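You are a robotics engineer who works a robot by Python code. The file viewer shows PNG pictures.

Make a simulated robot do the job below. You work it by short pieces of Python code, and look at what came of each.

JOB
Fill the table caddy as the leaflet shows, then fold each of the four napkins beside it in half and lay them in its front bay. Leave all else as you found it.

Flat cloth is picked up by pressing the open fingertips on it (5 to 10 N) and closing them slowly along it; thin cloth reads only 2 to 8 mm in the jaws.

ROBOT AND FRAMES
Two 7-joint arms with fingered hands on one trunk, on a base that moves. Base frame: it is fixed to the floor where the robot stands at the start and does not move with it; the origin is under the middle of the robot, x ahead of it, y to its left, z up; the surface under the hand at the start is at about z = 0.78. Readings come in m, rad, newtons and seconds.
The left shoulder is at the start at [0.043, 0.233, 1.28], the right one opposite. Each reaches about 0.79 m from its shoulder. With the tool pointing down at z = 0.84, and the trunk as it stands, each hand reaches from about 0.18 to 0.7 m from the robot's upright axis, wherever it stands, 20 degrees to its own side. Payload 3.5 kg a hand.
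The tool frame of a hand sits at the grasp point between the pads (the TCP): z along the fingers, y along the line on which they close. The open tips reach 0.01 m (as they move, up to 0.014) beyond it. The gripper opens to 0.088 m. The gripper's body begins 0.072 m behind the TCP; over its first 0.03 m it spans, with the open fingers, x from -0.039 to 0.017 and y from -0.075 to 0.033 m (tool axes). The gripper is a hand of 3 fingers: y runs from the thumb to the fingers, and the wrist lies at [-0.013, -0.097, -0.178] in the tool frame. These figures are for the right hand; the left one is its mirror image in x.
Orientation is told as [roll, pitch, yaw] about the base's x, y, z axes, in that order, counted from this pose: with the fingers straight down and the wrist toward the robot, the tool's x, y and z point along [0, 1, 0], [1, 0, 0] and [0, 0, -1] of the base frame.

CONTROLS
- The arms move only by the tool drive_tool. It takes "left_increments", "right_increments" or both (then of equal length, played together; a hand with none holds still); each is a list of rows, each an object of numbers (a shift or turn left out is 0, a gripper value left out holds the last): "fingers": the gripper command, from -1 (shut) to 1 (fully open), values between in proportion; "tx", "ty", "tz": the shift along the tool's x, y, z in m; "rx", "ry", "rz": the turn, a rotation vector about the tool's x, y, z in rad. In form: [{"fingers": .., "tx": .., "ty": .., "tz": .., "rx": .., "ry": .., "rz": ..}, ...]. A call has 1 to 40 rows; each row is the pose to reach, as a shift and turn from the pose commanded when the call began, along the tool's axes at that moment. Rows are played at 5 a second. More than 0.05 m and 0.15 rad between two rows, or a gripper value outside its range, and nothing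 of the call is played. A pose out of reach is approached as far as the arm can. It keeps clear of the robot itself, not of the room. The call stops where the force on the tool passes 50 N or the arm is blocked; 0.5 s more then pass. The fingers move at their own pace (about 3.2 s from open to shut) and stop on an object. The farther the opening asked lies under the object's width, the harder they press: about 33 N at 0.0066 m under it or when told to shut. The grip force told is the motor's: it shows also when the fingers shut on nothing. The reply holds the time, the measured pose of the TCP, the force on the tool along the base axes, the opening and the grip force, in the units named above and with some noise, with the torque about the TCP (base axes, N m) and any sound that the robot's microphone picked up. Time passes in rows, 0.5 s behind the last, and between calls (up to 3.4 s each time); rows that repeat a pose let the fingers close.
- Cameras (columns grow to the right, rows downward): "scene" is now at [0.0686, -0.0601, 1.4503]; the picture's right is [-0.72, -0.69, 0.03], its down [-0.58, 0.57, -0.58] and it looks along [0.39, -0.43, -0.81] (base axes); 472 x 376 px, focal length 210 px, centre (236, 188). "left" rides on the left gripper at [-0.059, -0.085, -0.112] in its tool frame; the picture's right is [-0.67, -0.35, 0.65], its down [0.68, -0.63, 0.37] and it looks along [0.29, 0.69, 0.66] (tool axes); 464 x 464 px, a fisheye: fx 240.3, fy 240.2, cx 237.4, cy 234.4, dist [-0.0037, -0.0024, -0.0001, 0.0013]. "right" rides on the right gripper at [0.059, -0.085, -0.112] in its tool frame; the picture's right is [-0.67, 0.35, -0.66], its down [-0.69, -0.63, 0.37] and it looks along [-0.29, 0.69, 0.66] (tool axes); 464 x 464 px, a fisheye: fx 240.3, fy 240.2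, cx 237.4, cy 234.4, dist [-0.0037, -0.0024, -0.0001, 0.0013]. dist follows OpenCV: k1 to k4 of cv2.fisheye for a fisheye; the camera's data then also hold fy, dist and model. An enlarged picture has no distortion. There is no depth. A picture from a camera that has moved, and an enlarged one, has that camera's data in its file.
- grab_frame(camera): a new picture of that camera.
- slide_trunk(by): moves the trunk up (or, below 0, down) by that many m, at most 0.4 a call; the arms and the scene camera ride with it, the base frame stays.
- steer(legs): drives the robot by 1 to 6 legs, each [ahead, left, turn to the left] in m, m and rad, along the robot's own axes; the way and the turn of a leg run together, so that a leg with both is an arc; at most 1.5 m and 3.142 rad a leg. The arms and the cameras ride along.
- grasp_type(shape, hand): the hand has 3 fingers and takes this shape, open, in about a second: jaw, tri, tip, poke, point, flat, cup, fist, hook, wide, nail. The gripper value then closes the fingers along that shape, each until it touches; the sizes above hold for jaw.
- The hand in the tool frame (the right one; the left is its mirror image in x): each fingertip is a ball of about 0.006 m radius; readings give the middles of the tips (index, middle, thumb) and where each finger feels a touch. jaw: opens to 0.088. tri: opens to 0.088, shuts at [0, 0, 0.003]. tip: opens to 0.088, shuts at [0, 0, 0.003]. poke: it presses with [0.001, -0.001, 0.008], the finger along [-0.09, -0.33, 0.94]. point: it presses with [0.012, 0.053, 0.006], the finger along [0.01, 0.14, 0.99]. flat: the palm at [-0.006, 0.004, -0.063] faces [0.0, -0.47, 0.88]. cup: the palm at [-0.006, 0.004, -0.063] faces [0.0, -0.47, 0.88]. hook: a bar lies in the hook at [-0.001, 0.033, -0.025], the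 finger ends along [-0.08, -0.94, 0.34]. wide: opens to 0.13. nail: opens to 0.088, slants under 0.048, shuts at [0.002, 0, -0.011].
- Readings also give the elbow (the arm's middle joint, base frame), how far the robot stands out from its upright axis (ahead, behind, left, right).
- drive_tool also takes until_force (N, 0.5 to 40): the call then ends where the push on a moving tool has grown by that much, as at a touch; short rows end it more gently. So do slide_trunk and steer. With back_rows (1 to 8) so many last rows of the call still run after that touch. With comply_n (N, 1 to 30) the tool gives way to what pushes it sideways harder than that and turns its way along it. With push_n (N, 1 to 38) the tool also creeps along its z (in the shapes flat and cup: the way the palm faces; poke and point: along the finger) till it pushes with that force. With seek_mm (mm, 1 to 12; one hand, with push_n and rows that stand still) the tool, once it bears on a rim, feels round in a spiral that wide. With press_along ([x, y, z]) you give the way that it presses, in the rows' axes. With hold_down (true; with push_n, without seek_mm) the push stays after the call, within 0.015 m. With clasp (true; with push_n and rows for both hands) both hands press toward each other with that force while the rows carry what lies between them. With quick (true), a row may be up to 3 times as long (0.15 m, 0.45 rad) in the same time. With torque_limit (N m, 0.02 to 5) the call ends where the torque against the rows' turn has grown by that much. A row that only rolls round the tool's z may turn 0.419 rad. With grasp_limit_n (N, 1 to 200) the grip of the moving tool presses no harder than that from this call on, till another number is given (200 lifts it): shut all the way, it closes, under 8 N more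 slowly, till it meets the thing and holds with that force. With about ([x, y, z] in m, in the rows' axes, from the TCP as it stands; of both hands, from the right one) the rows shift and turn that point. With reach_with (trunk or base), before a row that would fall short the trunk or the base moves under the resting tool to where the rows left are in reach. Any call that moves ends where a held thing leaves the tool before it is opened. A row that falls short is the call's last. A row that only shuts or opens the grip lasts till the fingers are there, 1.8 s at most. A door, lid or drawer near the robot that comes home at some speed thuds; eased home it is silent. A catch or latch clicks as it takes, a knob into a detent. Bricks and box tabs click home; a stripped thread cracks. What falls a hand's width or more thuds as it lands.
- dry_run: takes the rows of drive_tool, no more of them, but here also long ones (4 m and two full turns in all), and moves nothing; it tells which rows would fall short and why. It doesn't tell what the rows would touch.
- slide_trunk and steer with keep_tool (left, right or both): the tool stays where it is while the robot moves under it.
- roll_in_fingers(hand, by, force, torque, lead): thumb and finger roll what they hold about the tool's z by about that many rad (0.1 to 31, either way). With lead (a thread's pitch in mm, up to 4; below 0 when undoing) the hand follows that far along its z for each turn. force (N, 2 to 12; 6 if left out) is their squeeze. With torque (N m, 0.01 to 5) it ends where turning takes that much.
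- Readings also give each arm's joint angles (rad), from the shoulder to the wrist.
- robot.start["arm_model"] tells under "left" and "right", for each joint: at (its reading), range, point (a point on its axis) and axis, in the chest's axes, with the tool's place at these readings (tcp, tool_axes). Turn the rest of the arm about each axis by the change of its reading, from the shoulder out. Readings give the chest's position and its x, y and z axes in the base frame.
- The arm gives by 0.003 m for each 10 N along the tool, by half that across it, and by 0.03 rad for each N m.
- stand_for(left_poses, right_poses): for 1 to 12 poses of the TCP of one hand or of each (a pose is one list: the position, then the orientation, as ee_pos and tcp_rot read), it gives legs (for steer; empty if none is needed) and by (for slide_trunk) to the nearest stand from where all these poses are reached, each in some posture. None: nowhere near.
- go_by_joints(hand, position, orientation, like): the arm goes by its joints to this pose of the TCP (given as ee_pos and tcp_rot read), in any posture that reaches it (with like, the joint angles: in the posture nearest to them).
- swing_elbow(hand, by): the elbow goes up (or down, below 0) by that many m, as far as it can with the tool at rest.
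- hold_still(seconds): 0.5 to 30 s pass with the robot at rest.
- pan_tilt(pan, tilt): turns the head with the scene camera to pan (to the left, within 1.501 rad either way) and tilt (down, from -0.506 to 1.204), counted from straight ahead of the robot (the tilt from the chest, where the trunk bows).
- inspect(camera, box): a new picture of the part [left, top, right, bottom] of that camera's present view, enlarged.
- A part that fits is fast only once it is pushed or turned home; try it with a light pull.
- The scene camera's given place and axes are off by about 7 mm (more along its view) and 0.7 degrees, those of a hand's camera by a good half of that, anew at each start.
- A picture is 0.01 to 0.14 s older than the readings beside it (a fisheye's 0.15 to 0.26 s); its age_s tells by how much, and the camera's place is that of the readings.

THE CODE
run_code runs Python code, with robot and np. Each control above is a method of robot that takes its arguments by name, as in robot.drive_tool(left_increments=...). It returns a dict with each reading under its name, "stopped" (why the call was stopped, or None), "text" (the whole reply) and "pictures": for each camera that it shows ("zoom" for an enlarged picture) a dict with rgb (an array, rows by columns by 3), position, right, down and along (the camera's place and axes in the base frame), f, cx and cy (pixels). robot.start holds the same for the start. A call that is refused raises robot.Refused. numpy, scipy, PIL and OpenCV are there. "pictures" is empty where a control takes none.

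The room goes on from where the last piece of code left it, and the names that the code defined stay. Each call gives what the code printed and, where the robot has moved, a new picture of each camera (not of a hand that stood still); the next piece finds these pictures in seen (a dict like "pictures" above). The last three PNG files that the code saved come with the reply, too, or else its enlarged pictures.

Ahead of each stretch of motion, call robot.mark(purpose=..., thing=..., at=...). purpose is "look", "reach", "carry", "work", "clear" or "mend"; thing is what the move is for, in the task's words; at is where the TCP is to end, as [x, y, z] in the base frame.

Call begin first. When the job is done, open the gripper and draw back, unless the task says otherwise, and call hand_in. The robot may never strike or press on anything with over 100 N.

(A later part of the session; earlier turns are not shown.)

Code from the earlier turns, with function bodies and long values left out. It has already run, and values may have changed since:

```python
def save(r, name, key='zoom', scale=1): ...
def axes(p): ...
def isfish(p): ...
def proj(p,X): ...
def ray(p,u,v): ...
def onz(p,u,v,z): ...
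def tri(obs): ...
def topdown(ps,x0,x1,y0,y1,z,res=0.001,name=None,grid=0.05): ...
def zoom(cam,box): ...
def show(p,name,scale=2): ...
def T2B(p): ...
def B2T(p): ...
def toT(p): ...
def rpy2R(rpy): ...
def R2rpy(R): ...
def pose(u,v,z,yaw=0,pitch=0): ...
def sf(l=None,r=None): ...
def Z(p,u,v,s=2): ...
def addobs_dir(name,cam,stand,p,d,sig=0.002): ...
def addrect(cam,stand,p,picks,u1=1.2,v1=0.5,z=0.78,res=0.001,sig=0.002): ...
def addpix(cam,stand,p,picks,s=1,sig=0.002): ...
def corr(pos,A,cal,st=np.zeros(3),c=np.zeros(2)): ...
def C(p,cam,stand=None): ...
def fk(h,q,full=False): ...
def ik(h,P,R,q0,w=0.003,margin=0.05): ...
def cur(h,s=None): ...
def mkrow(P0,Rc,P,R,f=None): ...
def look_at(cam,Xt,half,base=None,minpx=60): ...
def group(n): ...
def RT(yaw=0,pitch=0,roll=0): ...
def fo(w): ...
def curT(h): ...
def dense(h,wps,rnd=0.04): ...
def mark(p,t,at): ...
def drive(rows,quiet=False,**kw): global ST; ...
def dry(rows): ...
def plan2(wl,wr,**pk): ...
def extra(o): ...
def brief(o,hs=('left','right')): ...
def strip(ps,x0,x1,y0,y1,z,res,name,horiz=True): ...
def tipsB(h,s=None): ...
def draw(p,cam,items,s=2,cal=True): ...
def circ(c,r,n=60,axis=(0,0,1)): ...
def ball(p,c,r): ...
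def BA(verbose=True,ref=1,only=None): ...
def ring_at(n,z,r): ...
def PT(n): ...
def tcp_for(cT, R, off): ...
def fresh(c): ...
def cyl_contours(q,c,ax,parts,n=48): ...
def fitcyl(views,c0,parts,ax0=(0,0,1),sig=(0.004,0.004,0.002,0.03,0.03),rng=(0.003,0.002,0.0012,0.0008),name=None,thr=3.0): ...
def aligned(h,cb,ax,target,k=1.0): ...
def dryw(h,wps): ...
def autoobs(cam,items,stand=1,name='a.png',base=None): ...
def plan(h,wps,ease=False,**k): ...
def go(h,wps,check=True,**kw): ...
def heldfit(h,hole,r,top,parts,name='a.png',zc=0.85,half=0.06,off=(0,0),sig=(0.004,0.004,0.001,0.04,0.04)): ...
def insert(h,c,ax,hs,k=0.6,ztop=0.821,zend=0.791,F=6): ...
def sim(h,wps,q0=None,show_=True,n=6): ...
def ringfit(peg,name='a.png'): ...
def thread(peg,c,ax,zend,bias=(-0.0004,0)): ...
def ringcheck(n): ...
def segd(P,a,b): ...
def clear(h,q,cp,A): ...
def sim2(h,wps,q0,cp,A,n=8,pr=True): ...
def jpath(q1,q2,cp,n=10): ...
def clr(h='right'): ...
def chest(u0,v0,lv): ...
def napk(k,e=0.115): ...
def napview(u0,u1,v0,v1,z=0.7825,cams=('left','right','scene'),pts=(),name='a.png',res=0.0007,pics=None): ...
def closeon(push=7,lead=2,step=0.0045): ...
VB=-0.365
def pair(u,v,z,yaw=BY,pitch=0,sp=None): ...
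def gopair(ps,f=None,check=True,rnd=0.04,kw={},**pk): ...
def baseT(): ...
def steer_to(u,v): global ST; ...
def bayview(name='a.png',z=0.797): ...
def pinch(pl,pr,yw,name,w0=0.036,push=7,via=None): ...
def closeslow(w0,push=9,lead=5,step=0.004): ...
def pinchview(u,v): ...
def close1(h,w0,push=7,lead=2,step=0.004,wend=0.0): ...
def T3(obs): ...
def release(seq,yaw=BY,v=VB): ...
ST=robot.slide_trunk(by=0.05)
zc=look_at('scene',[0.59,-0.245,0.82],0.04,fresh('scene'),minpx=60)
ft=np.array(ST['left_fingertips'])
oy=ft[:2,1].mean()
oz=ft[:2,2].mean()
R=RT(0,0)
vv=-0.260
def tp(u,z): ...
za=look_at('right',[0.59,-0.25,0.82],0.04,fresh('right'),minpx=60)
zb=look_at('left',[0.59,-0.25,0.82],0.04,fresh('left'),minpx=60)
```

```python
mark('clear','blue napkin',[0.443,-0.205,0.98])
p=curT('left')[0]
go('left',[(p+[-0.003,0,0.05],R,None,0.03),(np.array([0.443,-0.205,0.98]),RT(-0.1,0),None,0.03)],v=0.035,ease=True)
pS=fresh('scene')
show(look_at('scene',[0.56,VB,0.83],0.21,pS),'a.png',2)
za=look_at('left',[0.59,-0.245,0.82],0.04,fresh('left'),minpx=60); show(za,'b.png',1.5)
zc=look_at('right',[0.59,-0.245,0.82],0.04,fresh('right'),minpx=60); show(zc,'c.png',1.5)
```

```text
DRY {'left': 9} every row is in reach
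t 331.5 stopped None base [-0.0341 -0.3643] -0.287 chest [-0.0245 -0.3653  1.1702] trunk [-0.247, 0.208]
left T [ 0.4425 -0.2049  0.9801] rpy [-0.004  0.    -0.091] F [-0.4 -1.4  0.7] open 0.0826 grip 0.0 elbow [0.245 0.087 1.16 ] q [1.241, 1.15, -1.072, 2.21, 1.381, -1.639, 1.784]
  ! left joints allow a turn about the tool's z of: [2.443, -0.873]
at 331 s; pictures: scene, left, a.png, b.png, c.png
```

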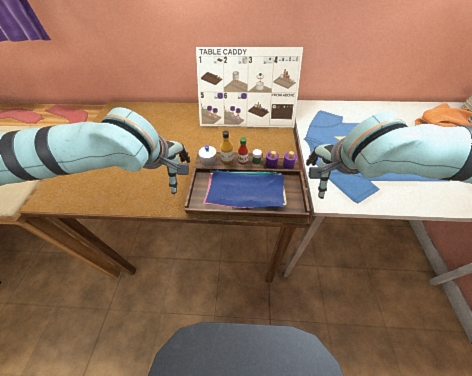

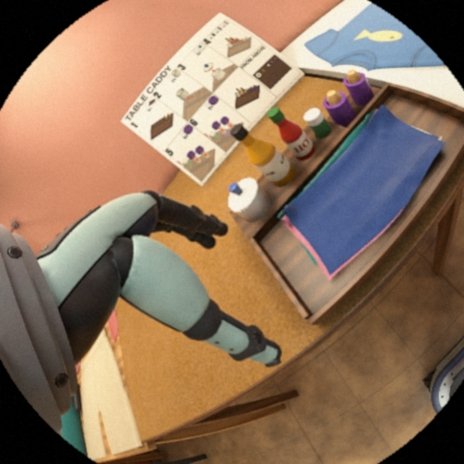

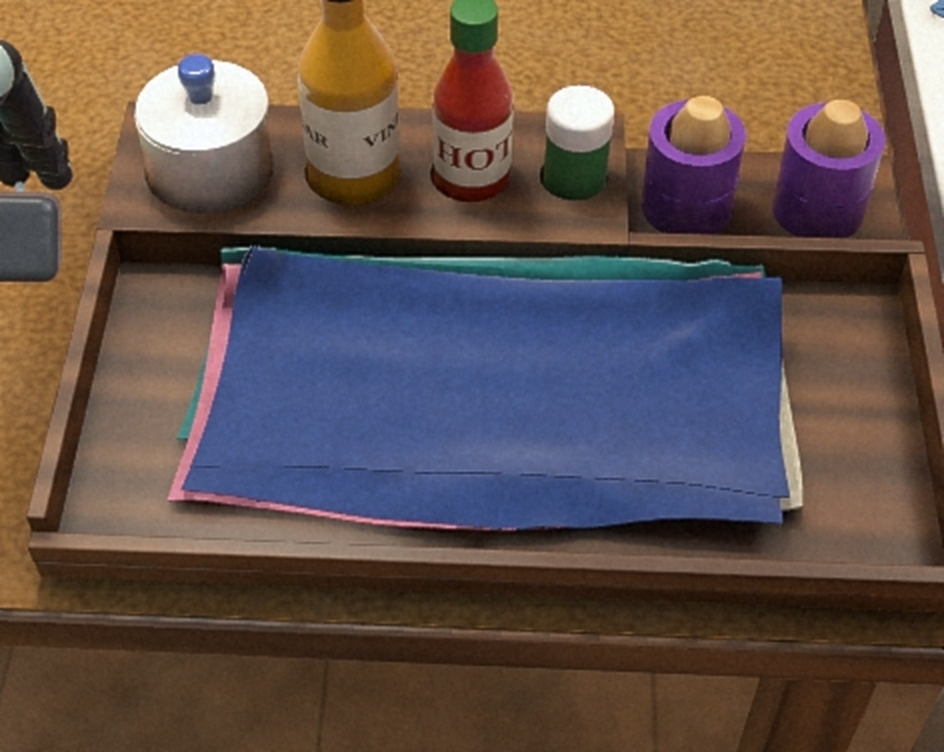

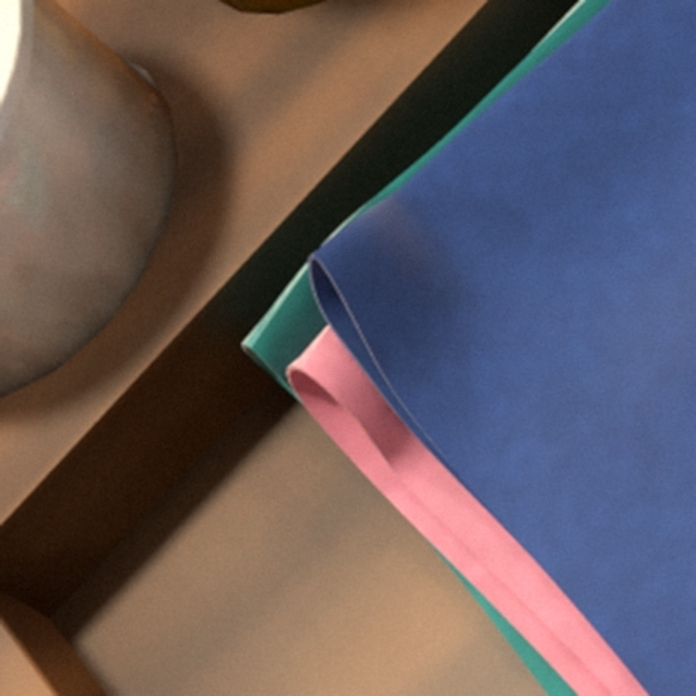

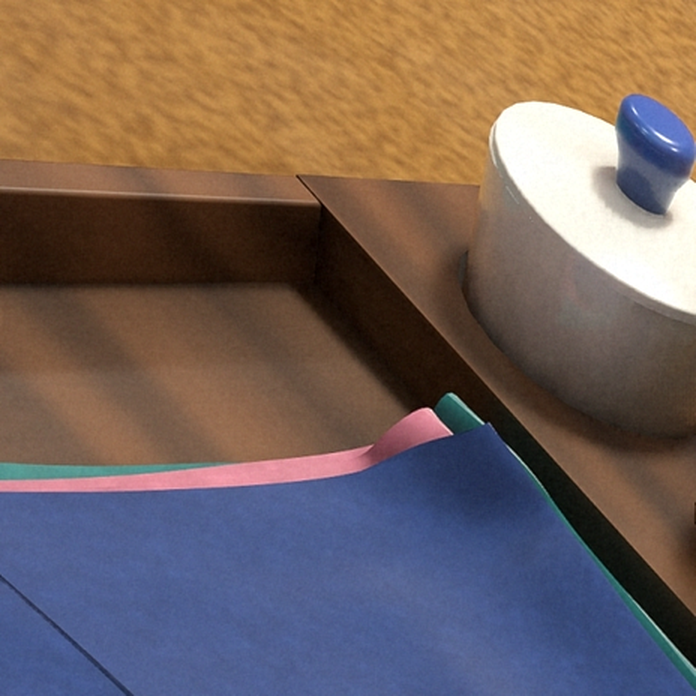

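Request:
hand_in()

```text
Handed in.
```

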